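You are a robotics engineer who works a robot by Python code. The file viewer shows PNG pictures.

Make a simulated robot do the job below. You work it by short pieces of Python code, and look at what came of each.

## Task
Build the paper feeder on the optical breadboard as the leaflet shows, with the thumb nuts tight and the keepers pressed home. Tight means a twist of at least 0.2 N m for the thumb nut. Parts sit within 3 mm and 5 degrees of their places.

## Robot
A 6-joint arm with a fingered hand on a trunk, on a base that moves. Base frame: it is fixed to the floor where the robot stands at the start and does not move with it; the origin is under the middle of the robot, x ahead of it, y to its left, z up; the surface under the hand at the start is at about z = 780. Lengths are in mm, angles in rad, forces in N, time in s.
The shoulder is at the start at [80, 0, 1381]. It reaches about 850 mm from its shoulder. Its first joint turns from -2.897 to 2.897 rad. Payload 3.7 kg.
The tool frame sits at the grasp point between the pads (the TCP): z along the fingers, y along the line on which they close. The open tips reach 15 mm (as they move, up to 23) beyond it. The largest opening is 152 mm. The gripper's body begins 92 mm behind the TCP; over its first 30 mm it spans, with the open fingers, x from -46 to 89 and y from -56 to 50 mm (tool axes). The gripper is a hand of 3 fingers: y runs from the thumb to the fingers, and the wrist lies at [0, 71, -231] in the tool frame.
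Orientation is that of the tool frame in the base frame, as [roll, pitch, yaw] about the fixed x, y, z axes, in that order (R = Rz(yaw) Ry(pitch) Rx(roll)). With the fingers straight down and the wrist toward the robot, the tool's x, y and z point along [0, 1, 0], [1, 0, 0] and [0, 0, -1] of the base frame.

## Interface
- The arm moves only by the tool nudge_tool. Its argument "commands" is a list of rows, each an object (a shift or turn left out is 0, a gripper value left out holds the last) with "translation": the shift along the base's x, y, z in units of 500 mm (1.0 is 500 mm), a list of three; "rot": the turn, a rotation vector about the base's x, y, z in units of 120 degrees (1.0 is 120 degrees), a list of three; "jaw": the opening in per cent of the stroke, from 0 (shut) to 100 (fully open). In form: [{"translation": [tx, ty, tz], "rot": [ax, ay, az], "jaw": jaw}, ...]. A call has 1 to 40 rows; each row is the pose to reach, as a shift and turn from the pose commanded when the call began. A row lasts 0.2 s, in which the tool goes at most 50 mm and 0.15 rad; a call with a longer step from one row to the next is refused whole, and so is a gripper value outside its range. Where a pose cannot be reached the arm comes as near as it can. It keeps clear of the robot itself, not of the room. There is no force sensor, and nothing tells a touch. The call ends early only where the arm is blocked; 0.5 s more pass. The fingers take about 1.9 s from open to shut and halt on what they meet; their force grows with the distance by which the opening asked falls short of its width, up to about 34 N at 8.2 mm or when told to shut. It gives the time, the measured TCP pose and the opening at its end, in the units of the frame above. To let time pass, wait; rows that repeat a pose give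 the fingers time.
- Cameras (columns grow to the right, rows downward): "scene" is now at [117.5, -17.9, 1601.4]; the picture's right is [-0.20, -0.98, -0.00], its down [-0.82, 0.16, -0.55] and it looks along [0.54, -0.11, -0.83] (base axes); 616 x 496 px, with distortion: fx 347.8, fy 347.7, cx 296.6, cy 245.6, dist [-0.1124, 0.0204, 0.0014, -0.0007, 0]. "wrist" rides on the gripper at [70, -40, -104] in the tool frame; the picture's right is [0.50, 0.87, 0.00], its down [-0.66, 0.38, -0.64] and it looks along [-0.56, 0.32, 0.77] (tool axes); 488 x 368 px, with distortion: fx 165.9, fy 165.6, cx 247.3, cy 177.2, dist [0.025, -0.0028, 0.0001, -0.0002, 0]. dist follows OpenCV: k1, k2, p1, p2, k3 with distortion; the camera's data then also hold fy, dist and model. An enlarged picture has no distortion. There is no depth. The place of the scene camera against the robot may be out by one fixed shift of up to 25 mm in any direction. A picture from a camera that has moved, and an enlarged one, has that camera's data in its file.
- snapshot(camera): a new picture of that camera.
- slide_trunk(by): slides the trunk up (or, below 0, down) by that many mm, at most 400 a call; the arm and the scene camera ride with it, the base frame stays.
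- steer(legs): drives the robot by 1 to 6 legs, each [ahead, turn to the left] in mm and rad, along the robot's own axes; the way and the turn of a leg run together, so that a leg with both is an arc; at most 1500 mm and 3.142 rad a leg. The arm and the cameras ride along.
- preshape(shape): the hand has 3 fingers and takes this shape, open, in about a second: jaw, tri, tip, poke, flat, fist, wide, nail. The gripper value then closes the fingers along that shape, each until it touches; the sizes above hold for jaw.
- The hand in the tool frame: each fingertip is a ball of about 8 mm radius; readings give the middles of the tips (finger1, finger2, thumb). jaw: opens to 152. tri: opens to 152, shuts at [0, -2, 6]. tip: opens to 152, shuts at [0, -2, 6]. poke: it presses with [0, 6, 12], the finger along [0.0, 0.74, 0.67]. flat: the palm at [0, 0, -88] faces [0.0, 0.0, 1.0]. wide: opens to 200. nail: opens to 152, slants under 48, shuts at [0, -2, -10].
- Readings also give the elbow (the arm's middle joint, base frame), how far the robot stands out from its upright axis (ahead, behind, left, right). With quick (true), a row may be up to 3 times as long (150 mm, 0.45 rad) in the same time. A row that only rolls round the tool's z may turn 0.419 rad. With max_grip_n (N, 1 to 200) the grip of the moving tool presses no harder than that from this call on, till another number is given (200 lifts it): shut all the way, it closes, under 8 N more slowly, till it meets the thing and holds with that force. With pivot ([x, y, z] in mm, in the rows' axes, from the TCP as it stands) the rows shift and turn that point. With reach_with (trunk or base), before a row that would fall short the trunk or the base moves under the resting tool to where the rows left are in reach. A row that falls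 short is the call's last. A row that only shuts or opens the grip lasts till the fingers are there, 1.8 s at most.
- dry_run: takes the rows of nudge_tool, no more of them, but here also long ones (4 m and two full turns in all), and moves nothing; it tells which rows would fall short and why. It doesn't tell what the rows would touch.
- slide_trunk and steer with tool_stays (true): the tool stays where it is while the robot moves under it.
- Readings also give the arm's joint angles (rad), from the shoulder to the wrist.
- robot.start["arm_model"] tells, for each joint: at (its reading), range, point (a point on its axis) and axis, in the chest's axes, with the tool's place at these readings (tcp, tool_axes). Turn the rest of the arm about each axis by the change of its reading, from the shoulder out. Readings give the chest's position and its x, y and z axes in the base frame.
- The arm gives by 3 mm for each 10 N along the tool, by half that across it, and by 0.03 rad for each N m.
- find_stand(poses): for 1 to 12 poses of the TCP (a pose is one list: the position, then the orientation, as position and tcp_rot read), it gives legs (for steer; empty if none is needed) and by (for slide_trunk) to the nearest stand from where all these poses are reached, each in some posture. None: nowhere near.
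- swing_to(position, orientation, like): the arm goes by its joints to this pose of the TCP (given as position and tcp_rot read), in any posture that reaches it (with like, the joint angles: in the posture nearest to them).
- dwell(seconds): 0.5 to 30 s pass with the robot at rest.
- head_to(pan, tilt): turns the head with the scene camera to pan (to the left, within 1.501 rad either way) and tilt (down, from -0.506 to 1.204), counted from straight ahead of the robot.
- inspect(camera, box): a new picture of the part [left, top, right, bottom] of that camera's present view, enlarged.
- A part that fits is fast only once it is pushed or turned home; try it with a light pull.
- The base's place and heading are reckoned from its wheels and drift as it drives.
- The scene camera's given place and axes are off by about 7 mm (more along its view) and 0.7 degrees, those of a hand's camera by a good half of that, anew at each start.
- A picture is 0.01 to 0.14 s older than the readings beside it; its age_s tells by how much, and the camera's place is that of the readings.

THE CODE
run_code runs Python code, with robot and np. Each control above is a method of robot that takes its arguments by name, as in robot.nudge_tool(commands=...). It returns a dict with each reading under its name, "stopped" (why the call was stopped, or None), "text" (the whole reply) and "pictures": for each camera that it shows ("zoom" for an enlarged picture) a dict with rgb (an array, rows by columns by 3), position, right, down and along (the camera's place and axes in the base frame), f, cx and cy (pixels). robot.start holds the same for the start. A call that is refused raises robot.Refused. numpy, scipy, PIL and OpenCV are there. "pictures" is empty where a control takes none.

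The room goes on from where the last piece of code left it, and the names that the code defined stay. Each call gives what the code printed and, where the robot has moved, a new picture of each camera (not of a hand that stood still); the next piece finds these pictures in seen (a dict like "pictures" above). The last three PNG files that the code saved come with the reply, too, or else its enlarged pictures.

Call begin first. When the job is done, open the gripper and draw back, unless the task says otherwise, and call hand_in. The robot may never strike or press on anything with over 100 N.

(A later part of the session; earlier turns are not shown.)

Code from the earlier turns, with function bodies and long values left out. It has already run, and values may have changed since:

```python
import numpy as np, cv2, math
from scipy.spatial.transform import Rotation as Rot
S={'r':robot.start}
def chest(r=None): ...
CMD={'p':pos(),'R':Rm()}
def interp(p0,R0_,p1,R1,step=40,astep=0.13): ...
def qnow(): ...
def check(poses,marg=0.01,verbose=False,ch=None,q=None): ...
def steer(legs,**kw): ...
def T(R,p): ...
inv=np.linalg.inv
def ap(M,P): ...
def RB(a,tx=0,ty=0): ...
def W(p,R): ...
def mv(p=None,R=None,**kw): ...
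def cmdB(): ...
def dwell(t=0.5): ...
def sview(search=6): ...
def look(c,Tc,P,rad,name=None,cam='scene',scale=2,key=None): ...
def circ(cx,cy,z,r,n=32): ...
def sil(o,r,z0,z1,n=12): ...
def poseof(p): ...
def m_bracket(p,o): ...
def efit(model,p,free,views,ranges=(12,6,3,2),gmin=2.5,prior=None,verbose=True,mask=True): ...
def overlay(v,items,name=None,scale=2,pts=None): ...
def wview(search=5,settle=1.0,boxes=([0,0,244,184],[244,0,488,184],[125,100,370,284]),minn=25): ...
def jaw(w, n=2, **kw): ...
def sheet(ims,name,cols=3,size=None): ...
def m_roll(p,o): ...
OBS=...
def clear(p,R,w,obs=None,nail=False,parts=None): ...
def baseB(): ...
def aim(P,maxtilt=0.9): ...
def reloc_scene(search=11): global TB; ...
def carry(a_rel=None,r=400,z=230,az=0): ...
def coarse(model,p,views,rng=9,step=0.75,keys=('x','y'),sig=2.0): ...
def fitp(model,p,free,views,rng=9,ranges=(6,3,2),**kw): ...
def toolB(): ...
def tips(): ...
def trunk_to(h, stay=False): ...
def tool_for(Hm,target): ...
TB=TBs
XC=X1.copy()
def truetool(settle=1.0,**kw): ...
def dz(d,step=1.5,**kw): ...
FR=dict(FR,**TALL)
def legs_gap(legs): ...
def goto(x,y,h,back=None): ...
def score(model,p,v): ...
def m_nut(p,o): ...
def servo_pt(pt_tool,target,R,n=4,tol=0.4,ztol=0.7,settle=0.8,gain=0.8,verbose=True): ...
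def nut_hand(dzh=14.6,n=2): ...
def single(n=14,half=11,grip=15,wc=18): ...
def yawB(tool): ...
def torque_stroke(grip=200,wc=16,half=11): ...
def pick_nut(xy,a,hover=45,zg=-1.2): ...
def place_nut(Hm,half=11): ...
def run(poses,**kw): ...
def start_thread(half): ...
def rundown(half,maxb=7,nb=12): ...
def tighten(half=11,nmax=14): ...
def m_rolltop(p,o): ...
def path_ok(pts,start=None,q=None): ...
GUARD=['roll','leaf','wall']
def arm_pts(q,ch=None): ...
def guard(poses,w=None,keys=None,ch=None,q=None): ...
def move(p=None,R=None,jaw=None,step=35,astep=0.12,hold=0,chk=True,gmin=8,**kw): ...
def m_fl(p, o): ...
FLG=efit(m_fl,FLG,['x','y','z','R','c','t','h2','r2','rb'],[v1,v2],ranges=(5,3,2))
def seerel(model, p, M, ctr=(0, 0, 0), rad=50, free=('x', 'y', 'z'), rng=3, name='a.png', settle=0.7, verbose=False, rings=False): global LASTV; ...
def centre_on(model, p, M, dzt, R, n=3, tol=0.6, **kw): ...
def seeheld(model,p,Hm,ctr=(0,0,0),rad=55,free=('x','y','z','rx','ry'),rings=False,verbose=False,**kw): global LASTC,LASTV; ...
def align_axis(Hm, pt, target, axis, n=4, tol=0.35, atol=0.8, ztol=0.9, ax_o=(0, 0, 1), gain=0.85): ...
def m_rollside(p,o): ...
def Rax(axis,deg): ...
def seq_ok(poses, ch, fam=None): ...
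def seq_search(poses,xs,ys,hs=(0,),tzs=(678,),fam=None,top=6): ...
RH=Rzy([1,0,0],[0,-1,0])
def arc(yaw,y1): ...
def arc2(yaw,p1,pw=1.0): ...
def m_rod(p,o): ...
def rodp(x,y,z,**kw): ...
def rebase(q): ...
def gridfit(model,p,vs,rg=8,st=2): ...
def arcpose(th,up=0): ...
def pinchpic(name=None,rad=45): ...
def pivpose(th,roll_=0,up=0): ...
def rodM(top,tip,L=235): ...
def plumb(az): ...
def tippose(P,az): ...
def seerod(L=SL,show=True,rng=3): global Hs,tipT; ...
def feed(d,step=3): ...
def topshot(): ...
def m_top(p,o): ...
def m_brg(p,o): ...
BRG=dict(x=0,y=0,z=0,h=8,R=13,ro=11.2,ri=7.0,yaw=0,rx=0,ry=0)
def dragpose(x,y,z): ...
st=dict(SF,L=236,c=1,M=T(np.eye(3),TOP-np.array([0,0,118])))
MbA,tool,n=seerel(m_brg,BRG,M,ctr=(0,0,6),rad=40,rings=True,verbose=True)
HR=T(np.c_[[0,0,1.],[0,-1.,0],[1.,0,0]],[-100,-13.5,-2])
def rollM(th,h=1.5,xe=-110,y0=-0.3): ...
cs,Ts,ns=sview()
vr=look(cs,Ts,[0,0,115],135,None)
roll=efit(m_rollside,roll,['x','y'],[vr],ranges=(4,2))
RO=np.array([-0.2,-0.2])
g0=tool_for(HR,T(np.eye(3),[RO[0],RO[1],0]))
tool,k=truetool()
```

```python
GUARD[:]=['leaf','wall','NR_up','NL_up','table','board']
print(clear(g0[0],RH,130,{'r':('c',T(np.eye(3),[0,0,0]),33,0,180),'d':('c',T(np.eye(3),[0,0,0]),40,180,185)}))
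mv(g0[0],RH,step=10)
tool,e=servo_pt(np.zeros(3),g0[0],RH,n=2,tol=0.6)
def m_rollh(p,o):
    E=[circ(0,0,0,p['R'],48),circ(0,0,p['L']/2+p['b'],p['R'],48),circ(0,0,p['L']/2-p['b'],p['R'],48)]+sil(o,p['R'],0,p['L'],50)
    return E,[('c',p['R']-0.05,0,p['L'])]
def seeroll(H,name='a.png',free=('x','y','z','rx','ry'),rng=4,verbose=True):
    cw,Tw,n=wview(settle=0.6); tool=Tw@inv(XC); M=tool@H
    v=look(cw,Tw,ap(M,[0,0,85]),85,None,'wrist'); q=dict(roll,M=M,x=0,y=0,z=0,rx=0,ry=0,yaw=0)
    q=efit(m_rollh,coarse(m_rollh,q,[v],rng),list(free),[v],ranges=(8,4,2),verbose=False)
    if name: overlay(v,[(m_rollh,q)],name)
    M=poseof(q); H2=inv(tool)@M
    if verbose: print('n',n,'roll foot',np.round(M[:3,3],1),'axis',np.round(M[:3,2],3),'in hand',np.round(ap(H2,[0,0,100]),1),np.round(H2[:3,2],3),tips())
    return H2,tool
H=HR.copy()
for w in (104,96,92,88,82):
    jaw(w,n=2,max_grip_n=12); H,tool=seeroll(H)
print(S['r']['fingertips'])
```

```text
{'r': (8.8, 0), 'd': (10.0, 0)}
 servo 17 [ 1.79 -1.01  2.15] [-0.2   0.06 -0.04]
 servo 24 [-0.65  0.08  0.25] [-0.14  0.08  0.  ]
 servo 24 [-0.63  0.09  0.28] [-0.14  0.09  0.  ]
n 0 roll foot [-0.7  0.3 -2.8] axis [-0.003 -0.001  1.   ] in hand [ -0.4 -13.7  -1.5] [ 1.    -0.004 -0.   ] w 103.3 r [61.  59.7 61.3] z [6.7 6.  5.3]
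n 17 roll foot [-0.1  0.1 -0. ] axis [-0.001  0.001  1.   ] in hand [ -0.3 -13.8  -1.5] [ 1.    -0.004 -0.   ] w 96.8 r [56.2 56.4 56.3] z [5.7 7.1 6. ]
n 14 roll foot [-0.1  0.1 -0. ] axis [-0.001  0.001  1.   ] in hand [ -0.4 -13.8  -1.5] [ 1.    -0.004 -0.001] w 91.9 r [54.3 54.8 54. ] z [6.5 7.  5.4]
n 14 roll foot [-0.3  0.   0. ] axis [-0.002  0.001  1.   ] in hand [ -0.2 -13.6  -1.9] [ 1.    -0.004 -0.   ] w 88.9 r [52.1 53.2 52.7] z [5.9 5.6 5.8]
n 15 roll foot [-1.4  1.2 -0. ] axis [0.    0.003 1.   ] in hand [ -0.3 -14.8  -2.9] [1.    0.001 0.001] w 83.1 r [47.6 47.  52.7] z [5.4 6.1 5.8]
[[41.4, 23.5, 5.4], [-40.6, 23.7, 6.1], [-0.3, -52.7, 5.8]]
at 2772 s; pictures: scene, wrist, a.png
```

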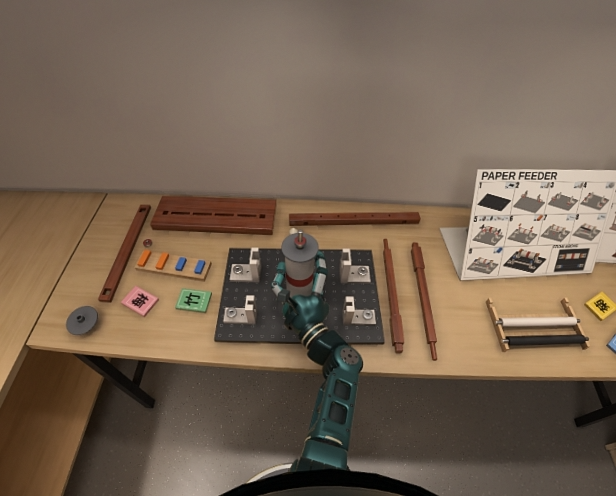

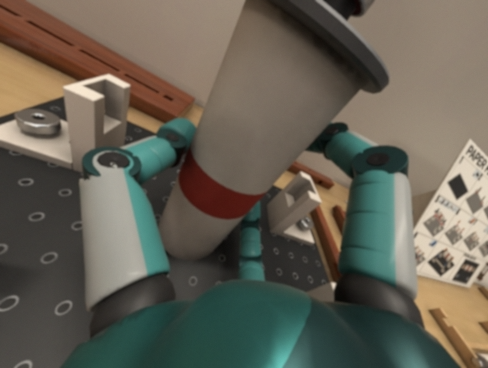

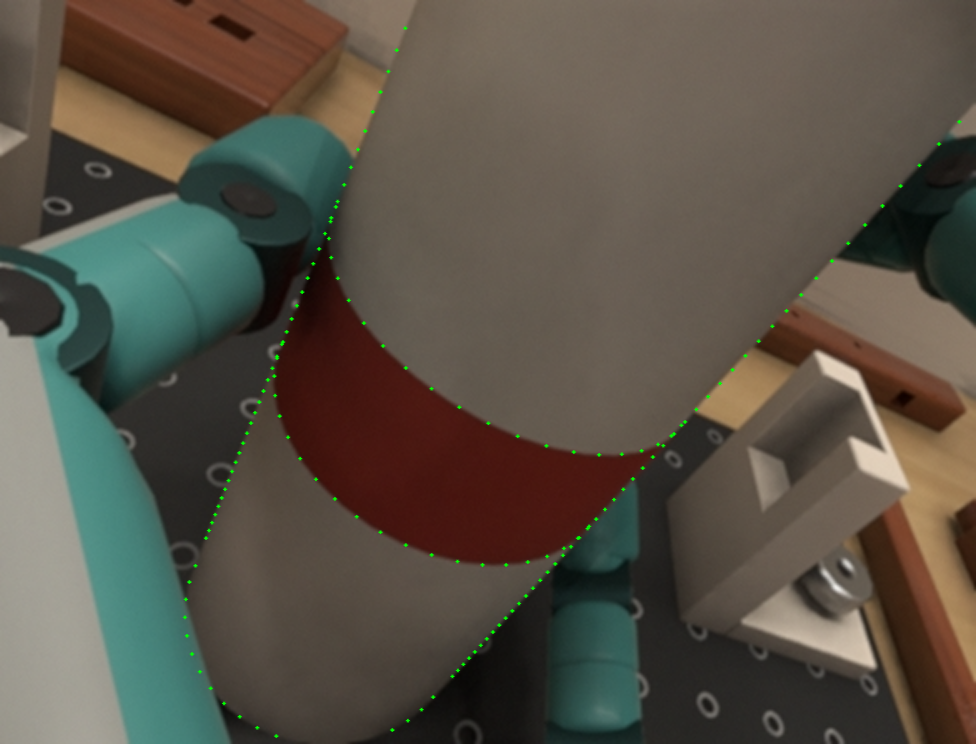

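```python
for w in (76,70):
    jaw(w,n=2,max_grip_n=15); H,tool=seeroll(H)
print(S['r']['fingertips'])
dz(4,step=1); H,tool=seeroll(H)
def m_Aend(p,o):
    # frame: roll foot, +z along the roll; s: how far the shaft has slid down
    top=235.6-p['s']; zb=198+p.get('db',0)
    E=[circ(0,0,185,39,40),circ(0,0,zb+8,11.1,24),circ(0,0,top-1,5,14)]+sil(o,5,min(zb+9,top-2),top-1,8)+sil(o,13,zb+.5,zb+7.5,3)
    return E,[('c',38.9,180,184.9),('c',12.9,zb,zb+7.9),('c',4.9,150,top-1.05),('c',33,0,180)]
def sceneA(M,s=0,name='b.png',rad=60):
    cs,Ts,ns=sview(); v=look(cs,Ts,ap(M,[0,0,205]),rad,None); q=dict(M=M,x=0,y=0,z=0,s=s); im=overlay(v,[(m_Aend,q)],name,2 if name else 1); return v,im
v,_=sceneA(tool@H,s=3)
```

```text
n 0 roll foot [-3.5  2.3 -2.2] axis [-0.     0.005  1.   ] in hand [ -0.5 -16.2  -4. ] [1.    0.001 0.001] w 78.4 r [40.9 41.6 52.7] z [6.2 5.3 5.8]
n 0 roll foot [-3.7  2.5 -2.2] axis [-0.001  0.006  1.   ] in hand [ -0.4 -16.5  -4.3] [ 1.     0.    -0.001] w 78.0 r [40.6 40.2 52.7] z [5.5 5.3 5.8]
[[35.5, 19.8, 5.5], [-35.0, 19.8, 5.3], [-0.3, -52.7, 5.8]]
n 0 roll foot [-4.4  3.2 -0.6] axis [-0.006  0.003  1.   ] in hand [ -0.9 -16.8  -4.4] [ 1.     0.003 -0.006] w 78.1 r [40.6 40.2 52.7] z [5.5 5.3 5.8]
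at 2777 s; pictures: scene, wrist, a.png, b.png
```

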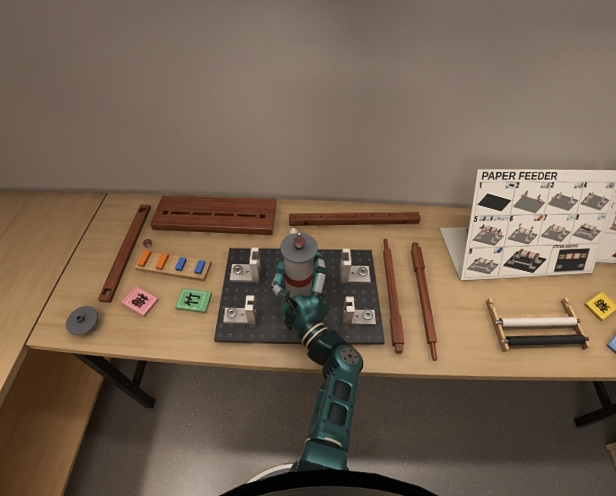

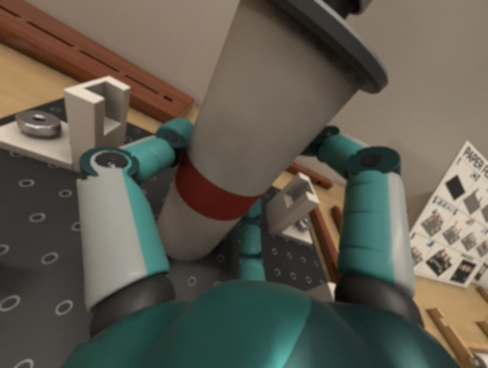

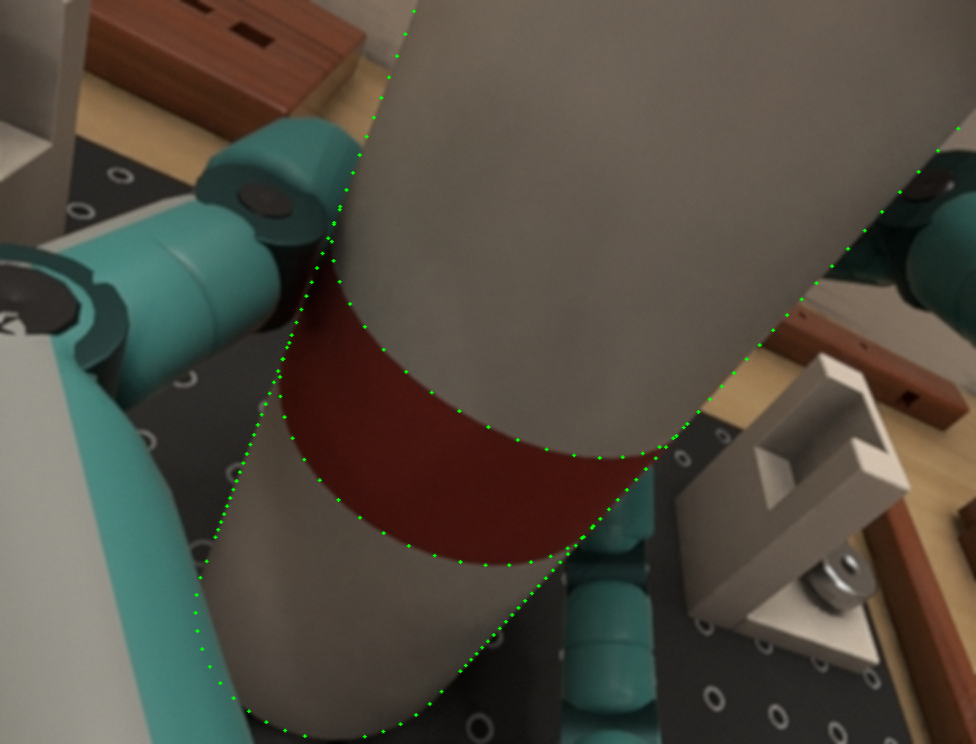

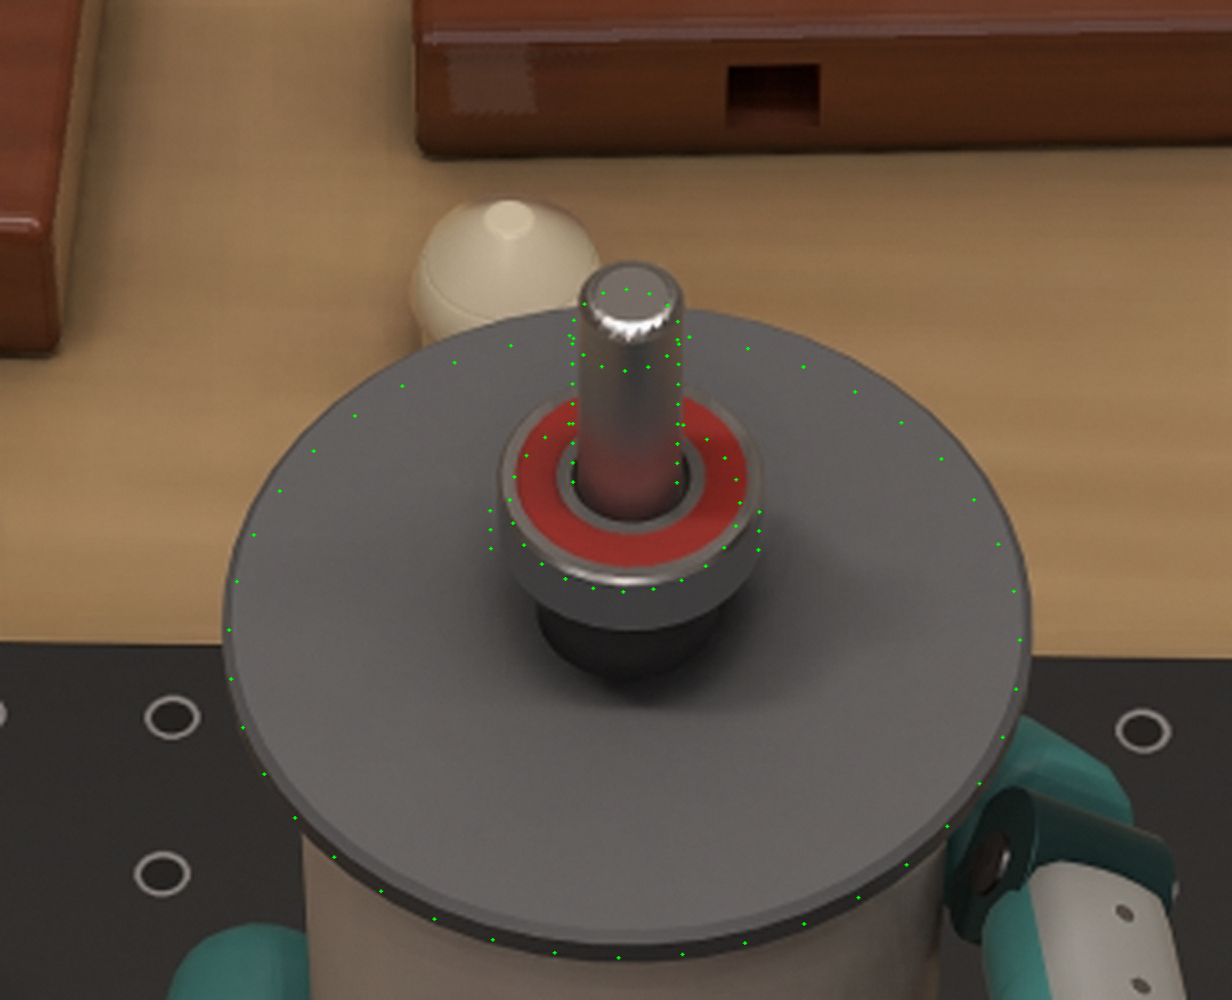

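```python
TB[2,3]-=2.3
GUARD[:]=['leaf','wall','NR_up','NL_up','FR_up','FL_up']
pc,Rc_=cmdB(); Mc0=T(Rc_,pc)@H; print(Mc0)
H0c=Mc0[2,3]
def rollC(th,dh=0,xe=-110):
    t=np.radians(th); return T(Rax([0,1,0],th)@Mc0[:3,:3],[Mc0[0,3]+xe*th/90,Mc0[1,3],H0c+dh+33*np.sin(t)])
Hc=H.copy()
def tipto(th0,th1,dh=0,n=None):
    n=n or int(np.ceil(abs(th1-th0)/1.5)); ps=[W(*tool_for(Hc,rollC(t,dh))) for t in np.linspace(th0,th1,n+1)[1:]]
    assert check(ps); run([(a,b,None) for a,b in ps])
def seeA(M,s0,name=None):
    cs,Ts,ns=sview(); v=look(cs,Ts,ap(M,[0,0,200]),55,None); q=dict(M=M,x=0,y=0,z=0,s=s0)
    def m1(p,o): E,So=m_Aend(p,o); return E[:2],So
    q=fitp(m1,q,['x','y'],[v],rng=4,verbose=False)
    sc=[(score(m_Aend,dict(q,s=s),v),s) for s in np.arange(-3,34,0.5)]; q['s']=max(sc)[1]
    print('  s',q['s'],'shift',round(q['x'],1),round(q['y'],1)); return q['s'],overlay(v,[(m_Aend,q)],name,1)
ims=[]; th=0
for t in (12,22,29,35):
    tipto(th,t); th=t; H,tool=seeroll(H,name=None); M=tool@H; lo=M[2,3]-33*np.hypot(M[2,0],M[2,1]); print(t,'low edge',round(lo,1),'free slide',round((M[2,3]-5*np.sin(np.radians(t)))/np.cos(np.radians(t)),1))
    s,im=seeA(M,0); ims.append(im)
sheet(ims,'a.png',2)
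```

```text
[[ 1.    -0.    -0.006 -3.266]
 [-0.     1.    -0.003  4.264]
 [ 0.006  0.003  1.     3.057]
 [ 0.     0.     0.     1.   ]]
n 19 roll foot [-16.5   3.3   8.4] axis [0.196 0.003 0.981] in hand [ -0.9 -16.8  -4.4] [ 1.     0.003 -0.006] w 78.1 r [40.6 40.2 52.7] z [5.5 5.3 5.8]
12 low edge 1.9 free slide 7.5
  s 7.5 shift 0.4 0.1
n 26 roll foot [-28.8   3.4  14.5] axis [0.365 0.002 0.931] in hand [ -0.8 -16.8  -4.4] [ 1.     0.002 -0.006] w 78.1 r [40.6 40.2 52.7] z [5.5 5.3 5.8]
22 low edge 2.5 free slide 13.6
  s 12.5 shift 0.8 0.1
n 32 roll foot [-37.4   3.9  18.6] axis [0.479 0.004 0.878] in hand [ -0.7 -16.8  -4.4] [ 1.     0.002 -0.004] w 78.0 r [40.6 40.2 52.7] z [5.5 5.3 5.8]
29 low edge 2.8 free slide 18.5
  s 16.5 shift 0.7 0.1
n 35 roll foot [-45.8   3.1  21.3] axis [0.572 0.002 0.821] in hand [ -0.7 -16.8  -4.4] [ 1.     0.002 -0.003] w 78.0 r [40.6 40.2 52.7] z [5.5 5.3 5.8]
35 low edge 2.5 free slide 22.5
  s 28.0 shift 4.3 -0.0
at 2785 s; pictures: scene, wrist, a.png
```

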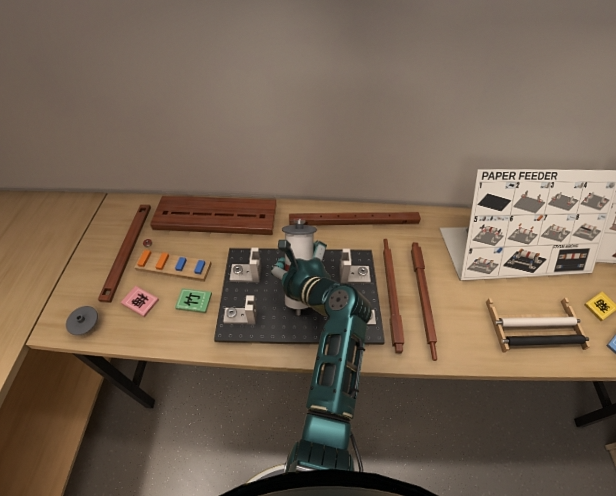

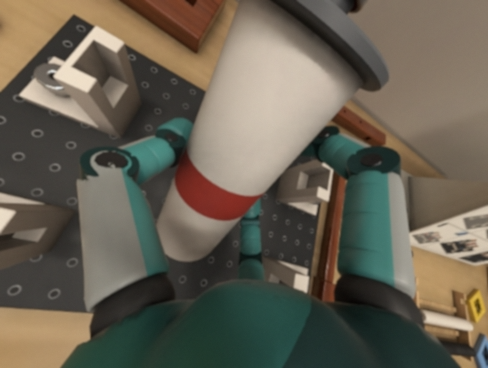

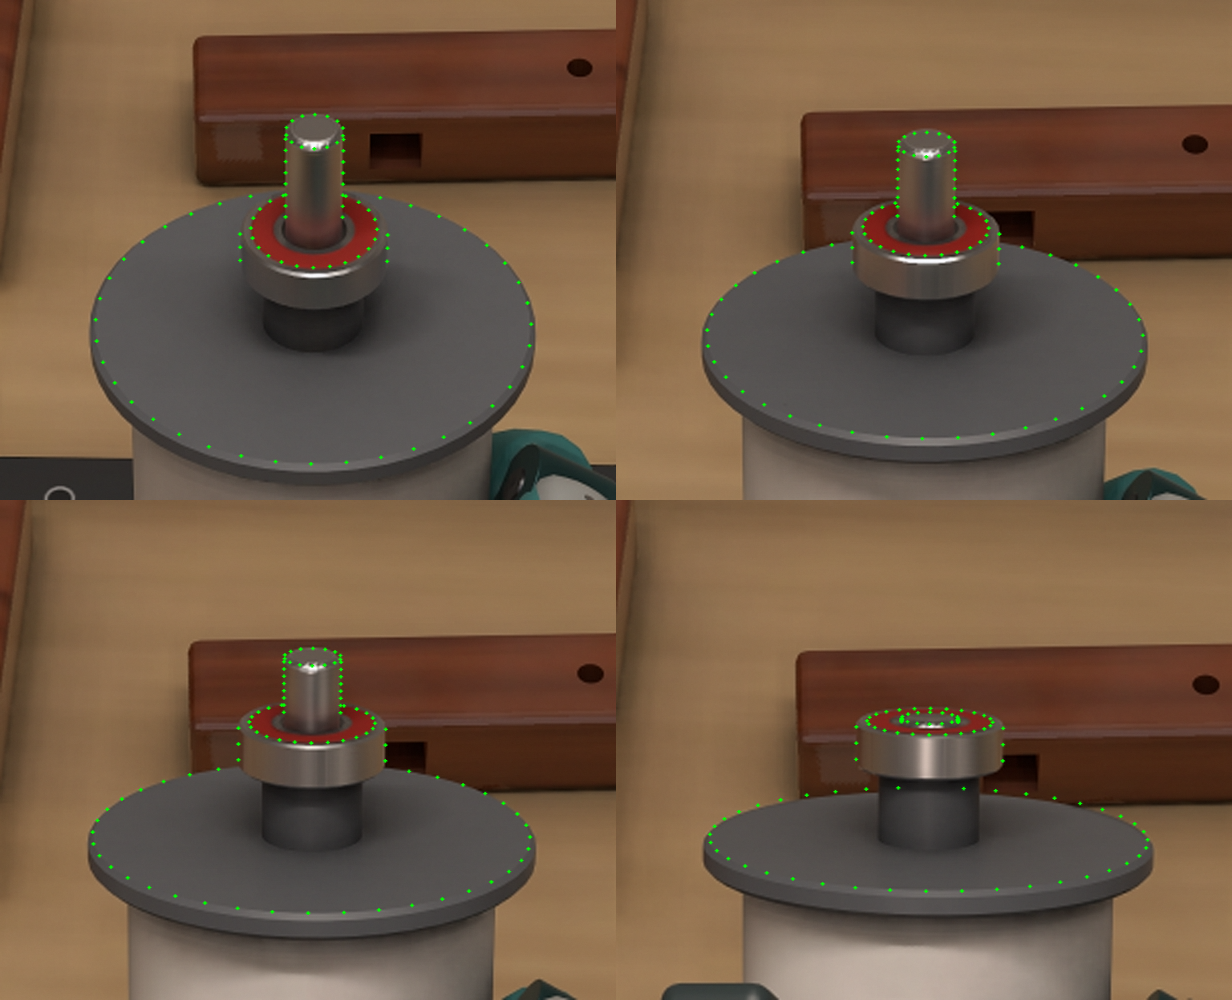

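```python
cw,Tw,n=wview(settle=0); tool=Tw@inv(XC); M=tool@H
vA=look(cw,Tw,ap(M,[-20,0,185]),55,None,'wrist')
cs,Ts,ns=sview(); vS=look(cs,Ts,ap(M,[0,0,195]),50,None); vB=look(cs,Ts,ap(M,[0,0,-5]),55,None)
fq=dict(FLG,M=M@T(np.eye(3),[0,0,185+4]),x=0,y=0,z=0)
def m_fl2(p,o):
    E,So=m_fl(p,o); t=p['t']
    return E+[circ(0,0,-t,39,64),circ(0,0,-1,40,64)],So
fq=efit(m_fl2,fq,['x','y','z','rx','ry'],[vA,vS],ranges=(10,6,3,2)); print(inv(M)@poseof(fq))
rq=dict(roll,M=M,x=0,y=0,z=0)
overlay(vA,[(m_fl2,fq),(m_roll,rq)],'a.png'); overlay(vS,[(m_fl2,fq),(m_roll,rq)],'b.png'); overlay(vB,[(m_roll,rq)],'c.png')
```

```text
fit n [28, 68] med 0.41 x=-1.03(0.12) y=-0.15(0.05) z=0.64(0.05) rx=-0.10(0.11) ry=-0.05(0.09)
[[  1.      0.     -0.001  -1.033]
 [  0.      1.      0.002  -0.151]
 [  0.001  -0.002   1.    189.635]
 [  0.      0.      0.      1.   ]]
at 2785 s; pictures: a.png, b.png, c.png
```

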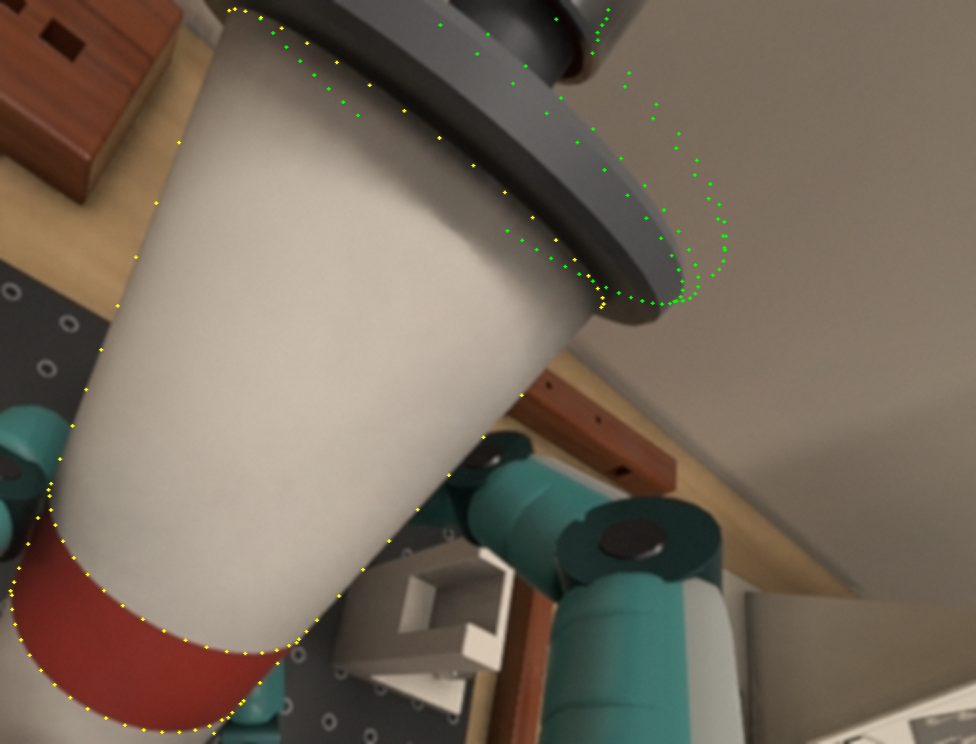

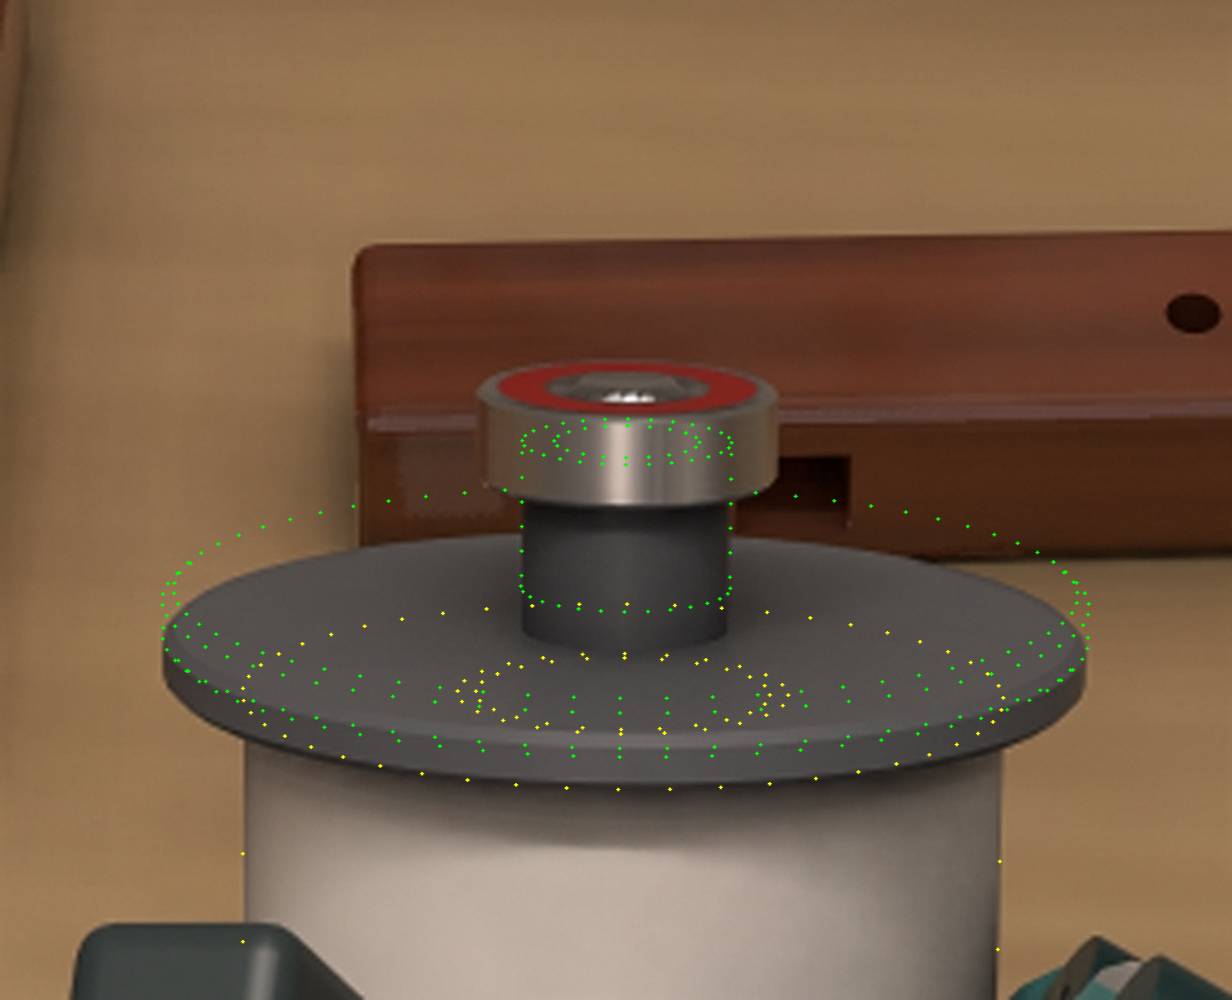

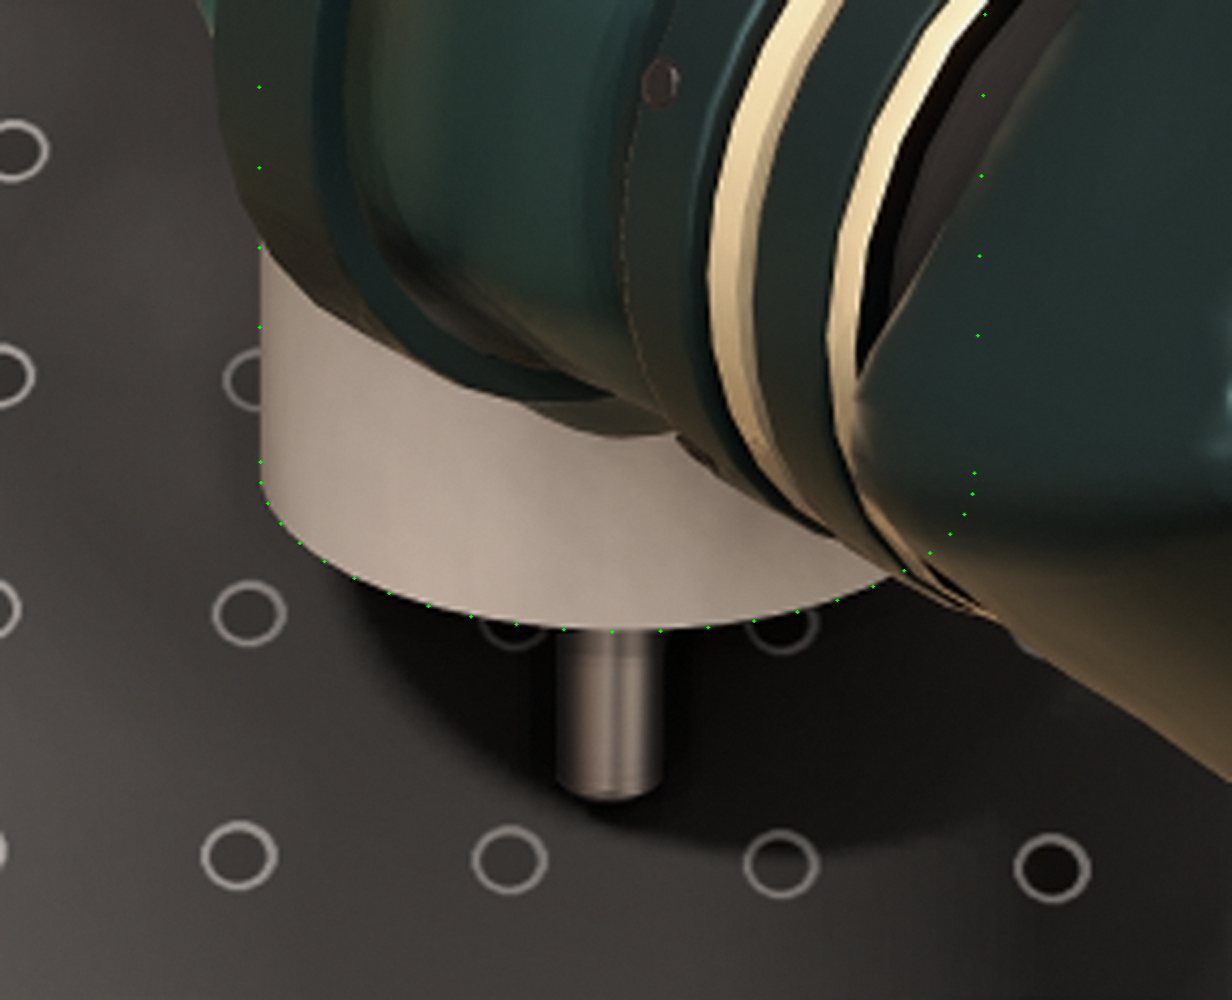

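```python
ims=[]
for t in (30,24,15):
    tipto(th,t); th=t; H,tool=seeroll(H,name=None); M=tool@H
    s,im=seeA(M,0); ims.append(im)
sheet(ims,'a.png',2)
XW=75.0; YW=-114.0
def ladder(th,m=1.5,s_end=25):
    t=np.radians(th); d=max(33*np.cos(t)+m,s_end*np.sin(t)-3.9*np.cos(t))
    zb=33*np.sin(t)+m+max(0,th-70)*0.6
    return T(Rax([0,1,0],th),[XW+d,YW,zb])
def at(x,y,th,h): return T(Rax([0,1,0],th),[x,y,h+33*np.sin(np.radians(th))])
Ms=[at(30,0,15,4),at(125,-20,15,4),at(125,YW,15,4)]+[ladder(t) for t in range(20,91,10)]+[at(115,YW,90,25),at(100,0,90,25),at(-142,0,90,10)]
sq=[tool_for(H,m) for m in Ms]
o=seq_search(sq,(-340,-380,-420,-460),(-300,-200,-100,0),tzs=(560,620,678),fam=None,top=8)
print([ (t,min(v[0] for v in clear(*tool_for(H,ladder(t)),[66,66,90],{k:OBS[k] for k in ('FR_up','FR_ft','beam','wall')}).values())) for t in range(15,91,15)])
```

```text
n 33 roll foot [-42.1   3.5  21. ] axis [ 0.516 -0.     0.857] in hand [ -0.6 -17.   -4.7] [1.    0.002 0.018] w 77.5 r [40.6 40.3 52.7] z [5.5 5.5 5.8]
  s 27.0 shift 2.8 -0.1
n 28 roll foot [-39.3   3.7  20.2] axis [ 0.465 -0.     0.885] in hand [ -0.4 -17.4  -5.7] [0.998 0.004 0.059] w 77.4 r [39.7 38.4 52.7] z [4.7 4.7 5.8]
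  s 26.5 shift -1.2 1.4
n 23 roll foot [-29.2   4.8  13.8] axis [ 0.32  -0.006  0.947] in hand [ -0.6 -17.5  -5.7] [0.998 0.004 0.064] w 76.9 r [39.7 38.4 54.6] z [4.7 4.7 6. ]
  s 16.0 shift 3.1 0.1
(np.float64(0.05), -380, -200, 0, 560, array([-0.69, -0.33,  0.  ,  1.76,  1.07, -0.02,  0.62]), array([-0.43, -0.07,  0.  ,  1.97,  0.6 , -1.52,  2.06]))
[(15, -3.0), (30, 19.4), (45, 33.7), (60, 42.7), (75, 48.6), (90, 22.7)]
at 2791 s; pictures: scene, wrist, a.png
```

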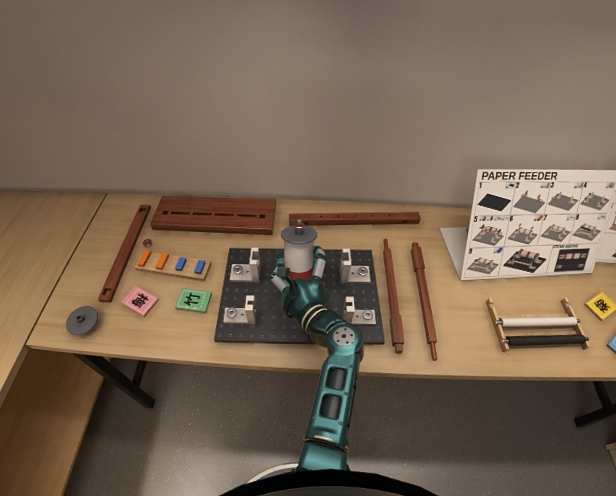

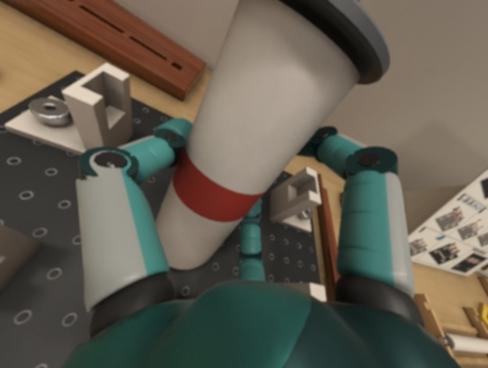

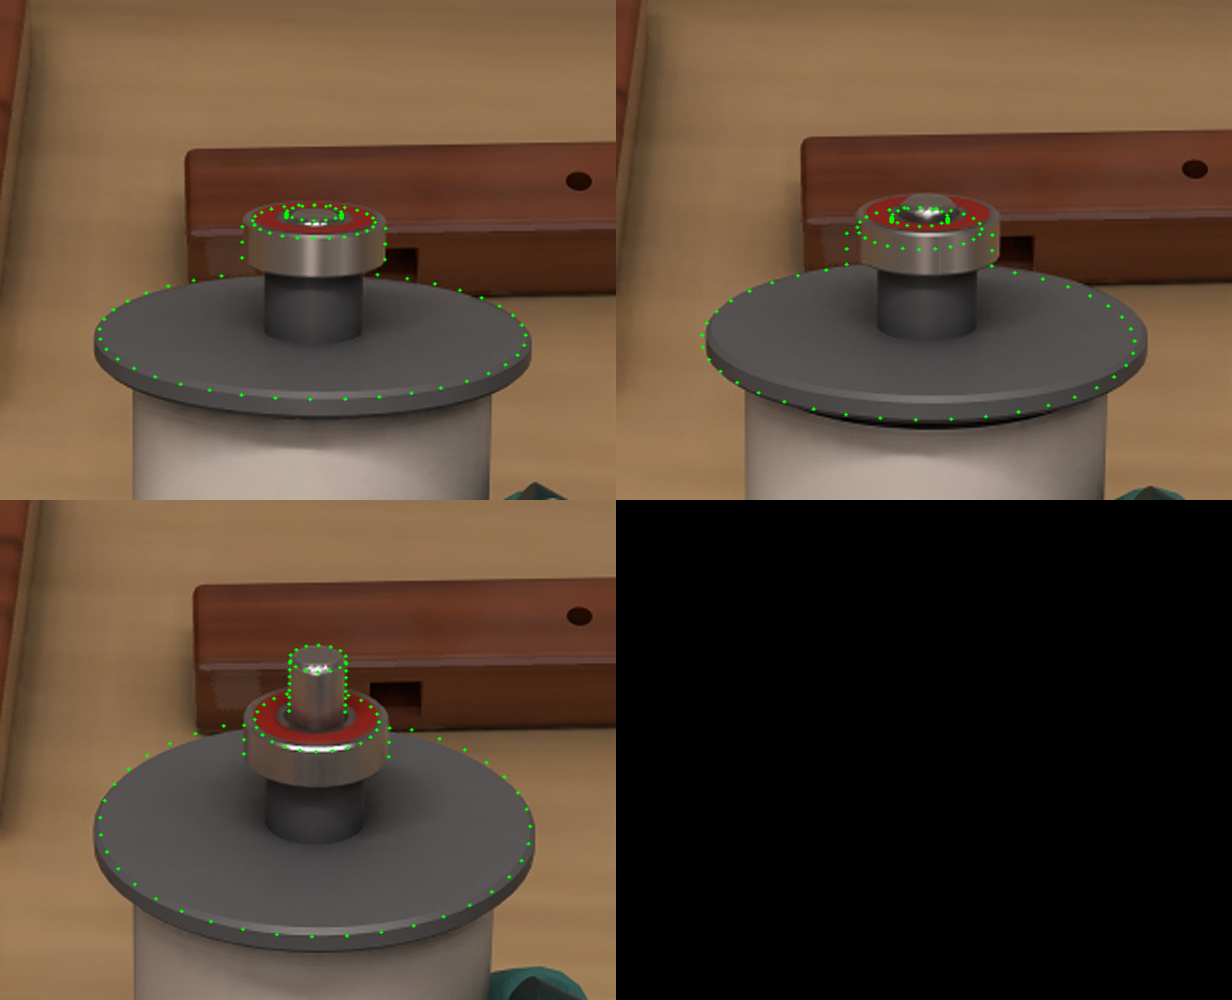

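```python
Ms=[at(90,0,20,4),at(125,-20,22,4),at(125,YW,25,4)]+[ladder(t) for t in range(30,91,10)]+[at(115,YW,90,25),at(100,0,90,25),at(-60,0,90,25)]
sq=[tool_for(H,m) for m in Ms]
o=seq_search(sq,(-340,-370,-400,-430,-460),(-100,-50,0,50,100),tzs=(560,600,640,678),fam=None,top=8)
print(qnow(), seq_ok([cmdB(),tool_for(H,at(90,0,20,4))],chest()))
obF={k:OBS[k] for k in ('FR_up','FR_ft')}
print([min(v[0] for v in clear(*tool_for(H,at(125,y,24,4)),[62,62,92],obF).values()) for y in range(0,-120,-15)])
```

```text
(np.float64(0.175), -400, -100, 0, 560, array([-0.05, -0.19,  0.  ,  1.73,  1.27, -0.69,  0.4 ]), array([-0.03,  0.16,  0.  ,  1.75,  0.71, -1.76,  1.77]))
(np.float64(0.144), -370, -100, 0, 600, array([-0.06, -0.25,  0.  ,  1.62,  1.47, -0.65,  0.13]), array([-0.04,  0.05,  0.  ,  1.73,  0.7 , -1.66,  1.69]))
(np.float64(0.132), -370, -50, 0, 560, array([ 0.19, -0.27,  0.  ,  1.79,  1.33, -0.92,  0.29]), array([ 0.12,  0.08,  0.  ,  1.85,  0.74, -1.88,  1.67]))
(np.float64(0.121), -340, 0, 0, 600, array([ 0.48, -0.27,  0.  ,  1.63,  1.42, -1.17,  0.05]), array([ 0.3 ,  0.01,  0.  ,  1.79,  0.72, -1.89,  1.44]))
(np.float64(0.116), -370, -100, 0, 560, array([-0.06, -0.28,  0.  ,  1.8 ,  1.28, -0.68,  0.38]), array([-0.04,  0.07,  0.  ,  1.86,  0.71, -1.78,  1.79]))
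(np.float64(0.107), -340, -100, 0, 640, array([-0.07, -0.28,  0.  ,  1.47,  1.71, -0.64, -0.16]), array([-0.04, -0.03,  0.  ,  1.68,  0.7 , -1.56,  1.6 ]))
(np.float64(0.107), -340, -50, 0, 640, array([ 0.22, -0.27,  0.  ,  1.47,  1.58, -0.91, -0.12]), array([ 0.13, -0.03,  0.  ,  1.67,  0.7 , -1.67,  1.47]))
(np.float64(0.077), -340, -50, 0, 600, array([ 0.22, -0.32,  0.  ,  1.67,  1.46, -0.92,  0.07]), array([ 0.13, -0.03,  0.  ,  1.82,  0.72, -1.78,  1.57]))
[ 0.237  0.058  0.     1.44   1.377 -0.951  0.222] (np.float64(0.35047628543848863), array([ 0.243,  0.061,  0.   ,  1.43 ,  1.383, -0.96 ,  0.213]), array([ 0.184,  0.495,  0.   ,  0.801,  1.51 , -0.88 ,  0.006]))
[53.3, 39.4, 26.1, 13.9, 6.5, 5.9, 7.6, 11.7]
at 2791 s; pictures: none, as the robot has not moved
```

```python
def rollto(Mt,Mnow,step=4,astep=0.025):
    # move so that the roll goes from its true pose Mnow to Mt, straight in the roll's foot
    pc,Rc_=cmdB(); C=T(Rc_,pc); ps=[]
    for p,R in interp(Mnow[:3,3],Mnow[:3,:3],Mt[:3,3],Mt[:3,:3],step,astep):
        X=T(R,p)@inv(Mnow)@C; ps.append(W(X[:3,3],X[:3,:3]))
    assert check(ps); run([(a,b,None) for a,b in ps])
def canon(H,tool):
    # remove the arbitrary spin about the roll's axis: make the roll's y axis horizontal
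    M=tool@H; z=M[:3,2]; y=np.array([0,1.,0]); y-=z*(y@z); y/=np.linalg.norm(y); M2=T(np.c_[np.cross(y,z),y,z],M[:3,3]); return inv(tool)@M2,M2
H,M=canon(H,tool)
for tgt in (at(-20,2,18,4),at(35,0,18,4),at(90,-5,19,4)):
    rollto(tgt,M,step=5); H,tool=seeroll(H,name=None); H,M=canon(H,tool)
s,im=seeA(M,0,'a.png')
```

```text
n 20 roll foot [-19.6   1.5  13.6] axis [0.308 0.005 0.951] in hand [ -0.6 -17.5  -5.7] [0.998 0.005 0.062] w 77.0 r [39.7 38.4 54.6] z [4.7 4.7 6. ]
n 0 roll foot [34.8 -0.1 14.4] axis [0.301 0.001 0.954] in hand [ -0.7 -17.5  -5.7] [0.999 0.004 0.051] w 76.9 r [39.7 38.4 53.2] z [4.7 4.7 5.8]
n 0 roll foot [89.8 -4.  13.8] axis [ 0.316 -0.002  0.949] in hand [ -0.7 -17.5  -5.8] [0.999 0.005 0.048] w 77.0 r [39.7 38.4 53.2] z [4.7 4.7 5.8]
  s 15.0 shift 4.0 -0.1
at 2799 s; pictures: scene, wrist, a.png
```

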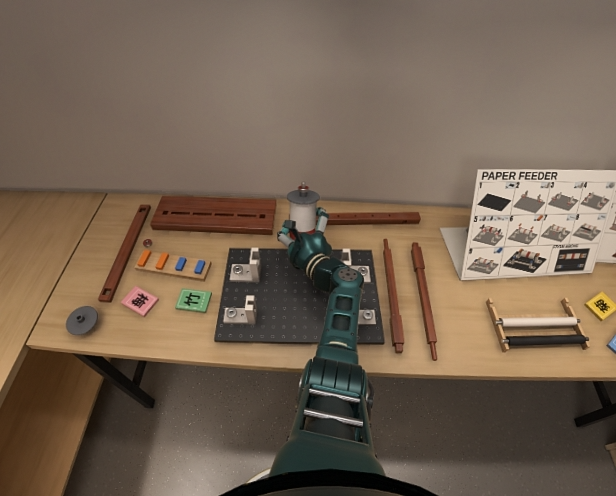

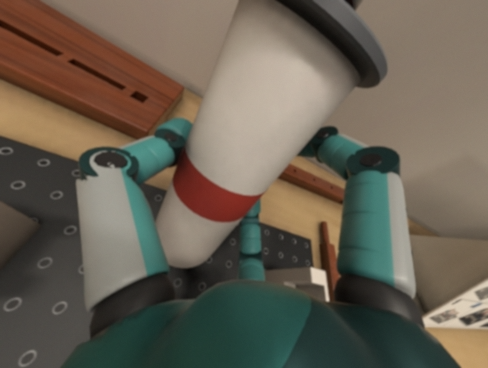

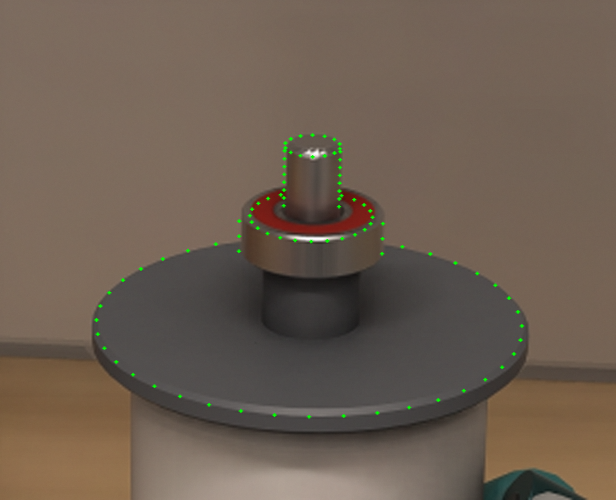

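```python
b=baseB(); d=np.array([-400,-90])-b[:2]; ang=np.arctan2(d[1],d[0])-np.radians(b[2]); Ld=np.linalg.norm(d); print(b,ang,Ld,legs_gap([[0,ang],[Ld,0]]))
keep=(CMD['p'].copy(),CMD['R'].copy()); t0=toolB(); print(t0[:3,3])
for leg in ([0,ang],[60,0]):
    r=steer([leg],tool_stays=True); dwell(0.8); t1=toolB(); print(r['stopped'],t1[:3,3]-t0[:3,3],np.degrees(Rot.from_matrix(t1[:3,:3]@t0[:3,:3].T).as_rotvec()),baseB(),qnow())
aim([90,0,60]); H,tool=seeroll(H,name=None); H,M=canon(H,tool); s,im=seeA(M,0,'a.png')
```

```text
[-598.487   -6.219   -0.314] -0.3939305010501608 215.4448377261748 (236.15105709329936, (np.float64(-400.00000000000045), np.float64(-89.99999999999997), np.float64(-22.884434966652734)))
[127.178 -21.756 107.829]
None [ 1.443 -5.444  0.7  ] [-0.034  0.401 -0.511] [-598.29    -6.189  -23.342] [-0.272  0.501  0.     0.789  1.538 -0.819 -0.007]
None [ 0.903 -5.223  0.3  ] [-0.034  0.401 -0.511] [-545.046  -30.084  -23.358] [-0.316  0.269  0.     1.169  1.4   -0.792  0.202]
n 0 roll foot [89.4 -9.5 14.3] axis [ 0.327 -0.001  0.945] in hand [ -1.  -17.5  -6.1] [0.999 0.001 0.053] w 76.4 r [39.7 38.4 53.2] z [4.7 4.7 5.8]
  s 26.5 shift 2.3 1.4
at 2810 s; pictures: scene, wrist, a.png
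```

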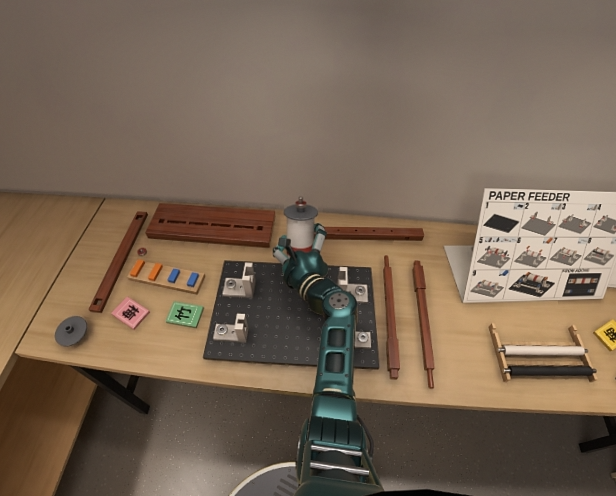

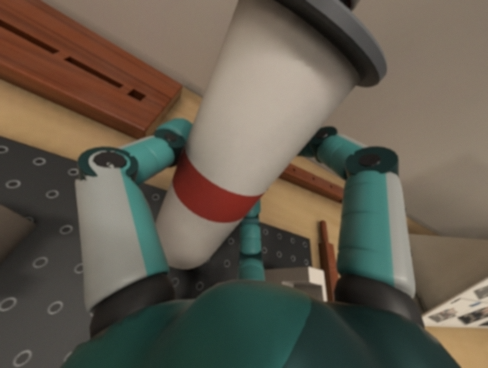

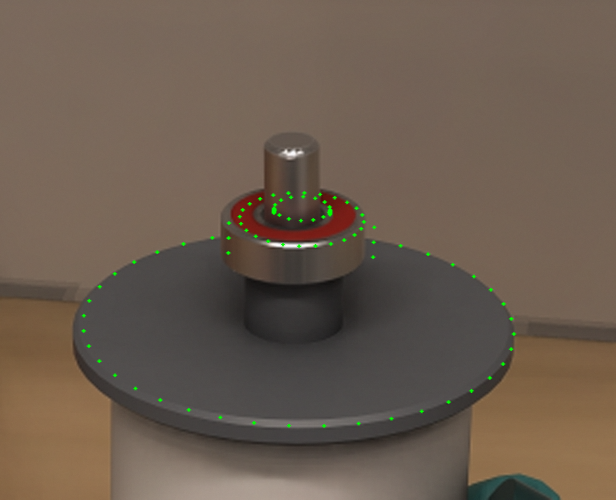

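```python
r=steer([[155,0]],tool_stays=True); dwell(1.0); t1=toolB(); print(r['stopped'],t1[:3,3]-t0[:3,3],baseB(),qnow())
reloc_scene()
WB=([0,0,244,184],[244,0,488,184],[125,100,370,284],[0,110,180,250],[0,220,150,333],[230,190,380,303])
cw,Tw,n=wview(settle=0.5,boxes=WB,minn=10); print(n,(Tw@inv(XC))[:3,3],toolB()[:3,3])
H,tool=seeroll(H,name=None); H,M=canon(H,tool)
aim([120,-60,40]); s,im=seeA(M,0,'a.png')
cs,Ts,ns=sview(); v=look(cs,Ts,[80,-60,60],130,None); overlay(v,[(m_roll,dict(roll,M=M,x=0,y=0,z=0)),(m_bracket,FR)],'b.png')
```

```text
None [-0.427 -5.124 -0.3  ] [-404.022  -89.973  -23.371] [-0.52  -0.169  0.     1.695  1.262 -0.614  0.407]
reloc scene 90 0.007 [-0.791 -3.498  0.86  -0.     0.    -0.003]
base [-402.933  -87.853  -23.175]
29 [129.871 -25.695 107.26 ] [127.622 -22.945 107.529]
n 0 roll foot [88.8 -5.4 13.7] axis [0.327 0.001 0.945] in hand [ -1.  -17.5  -6.2] [0.999 0.001 0.055] w 76.5 r [39.7 38.4 53.2] z [4.7 4.7 5.8]
  s 27.5 shift 2.8 -3.7
at 2820 s; pictures: scene, wrist, loc.png, a.png, b.png
```

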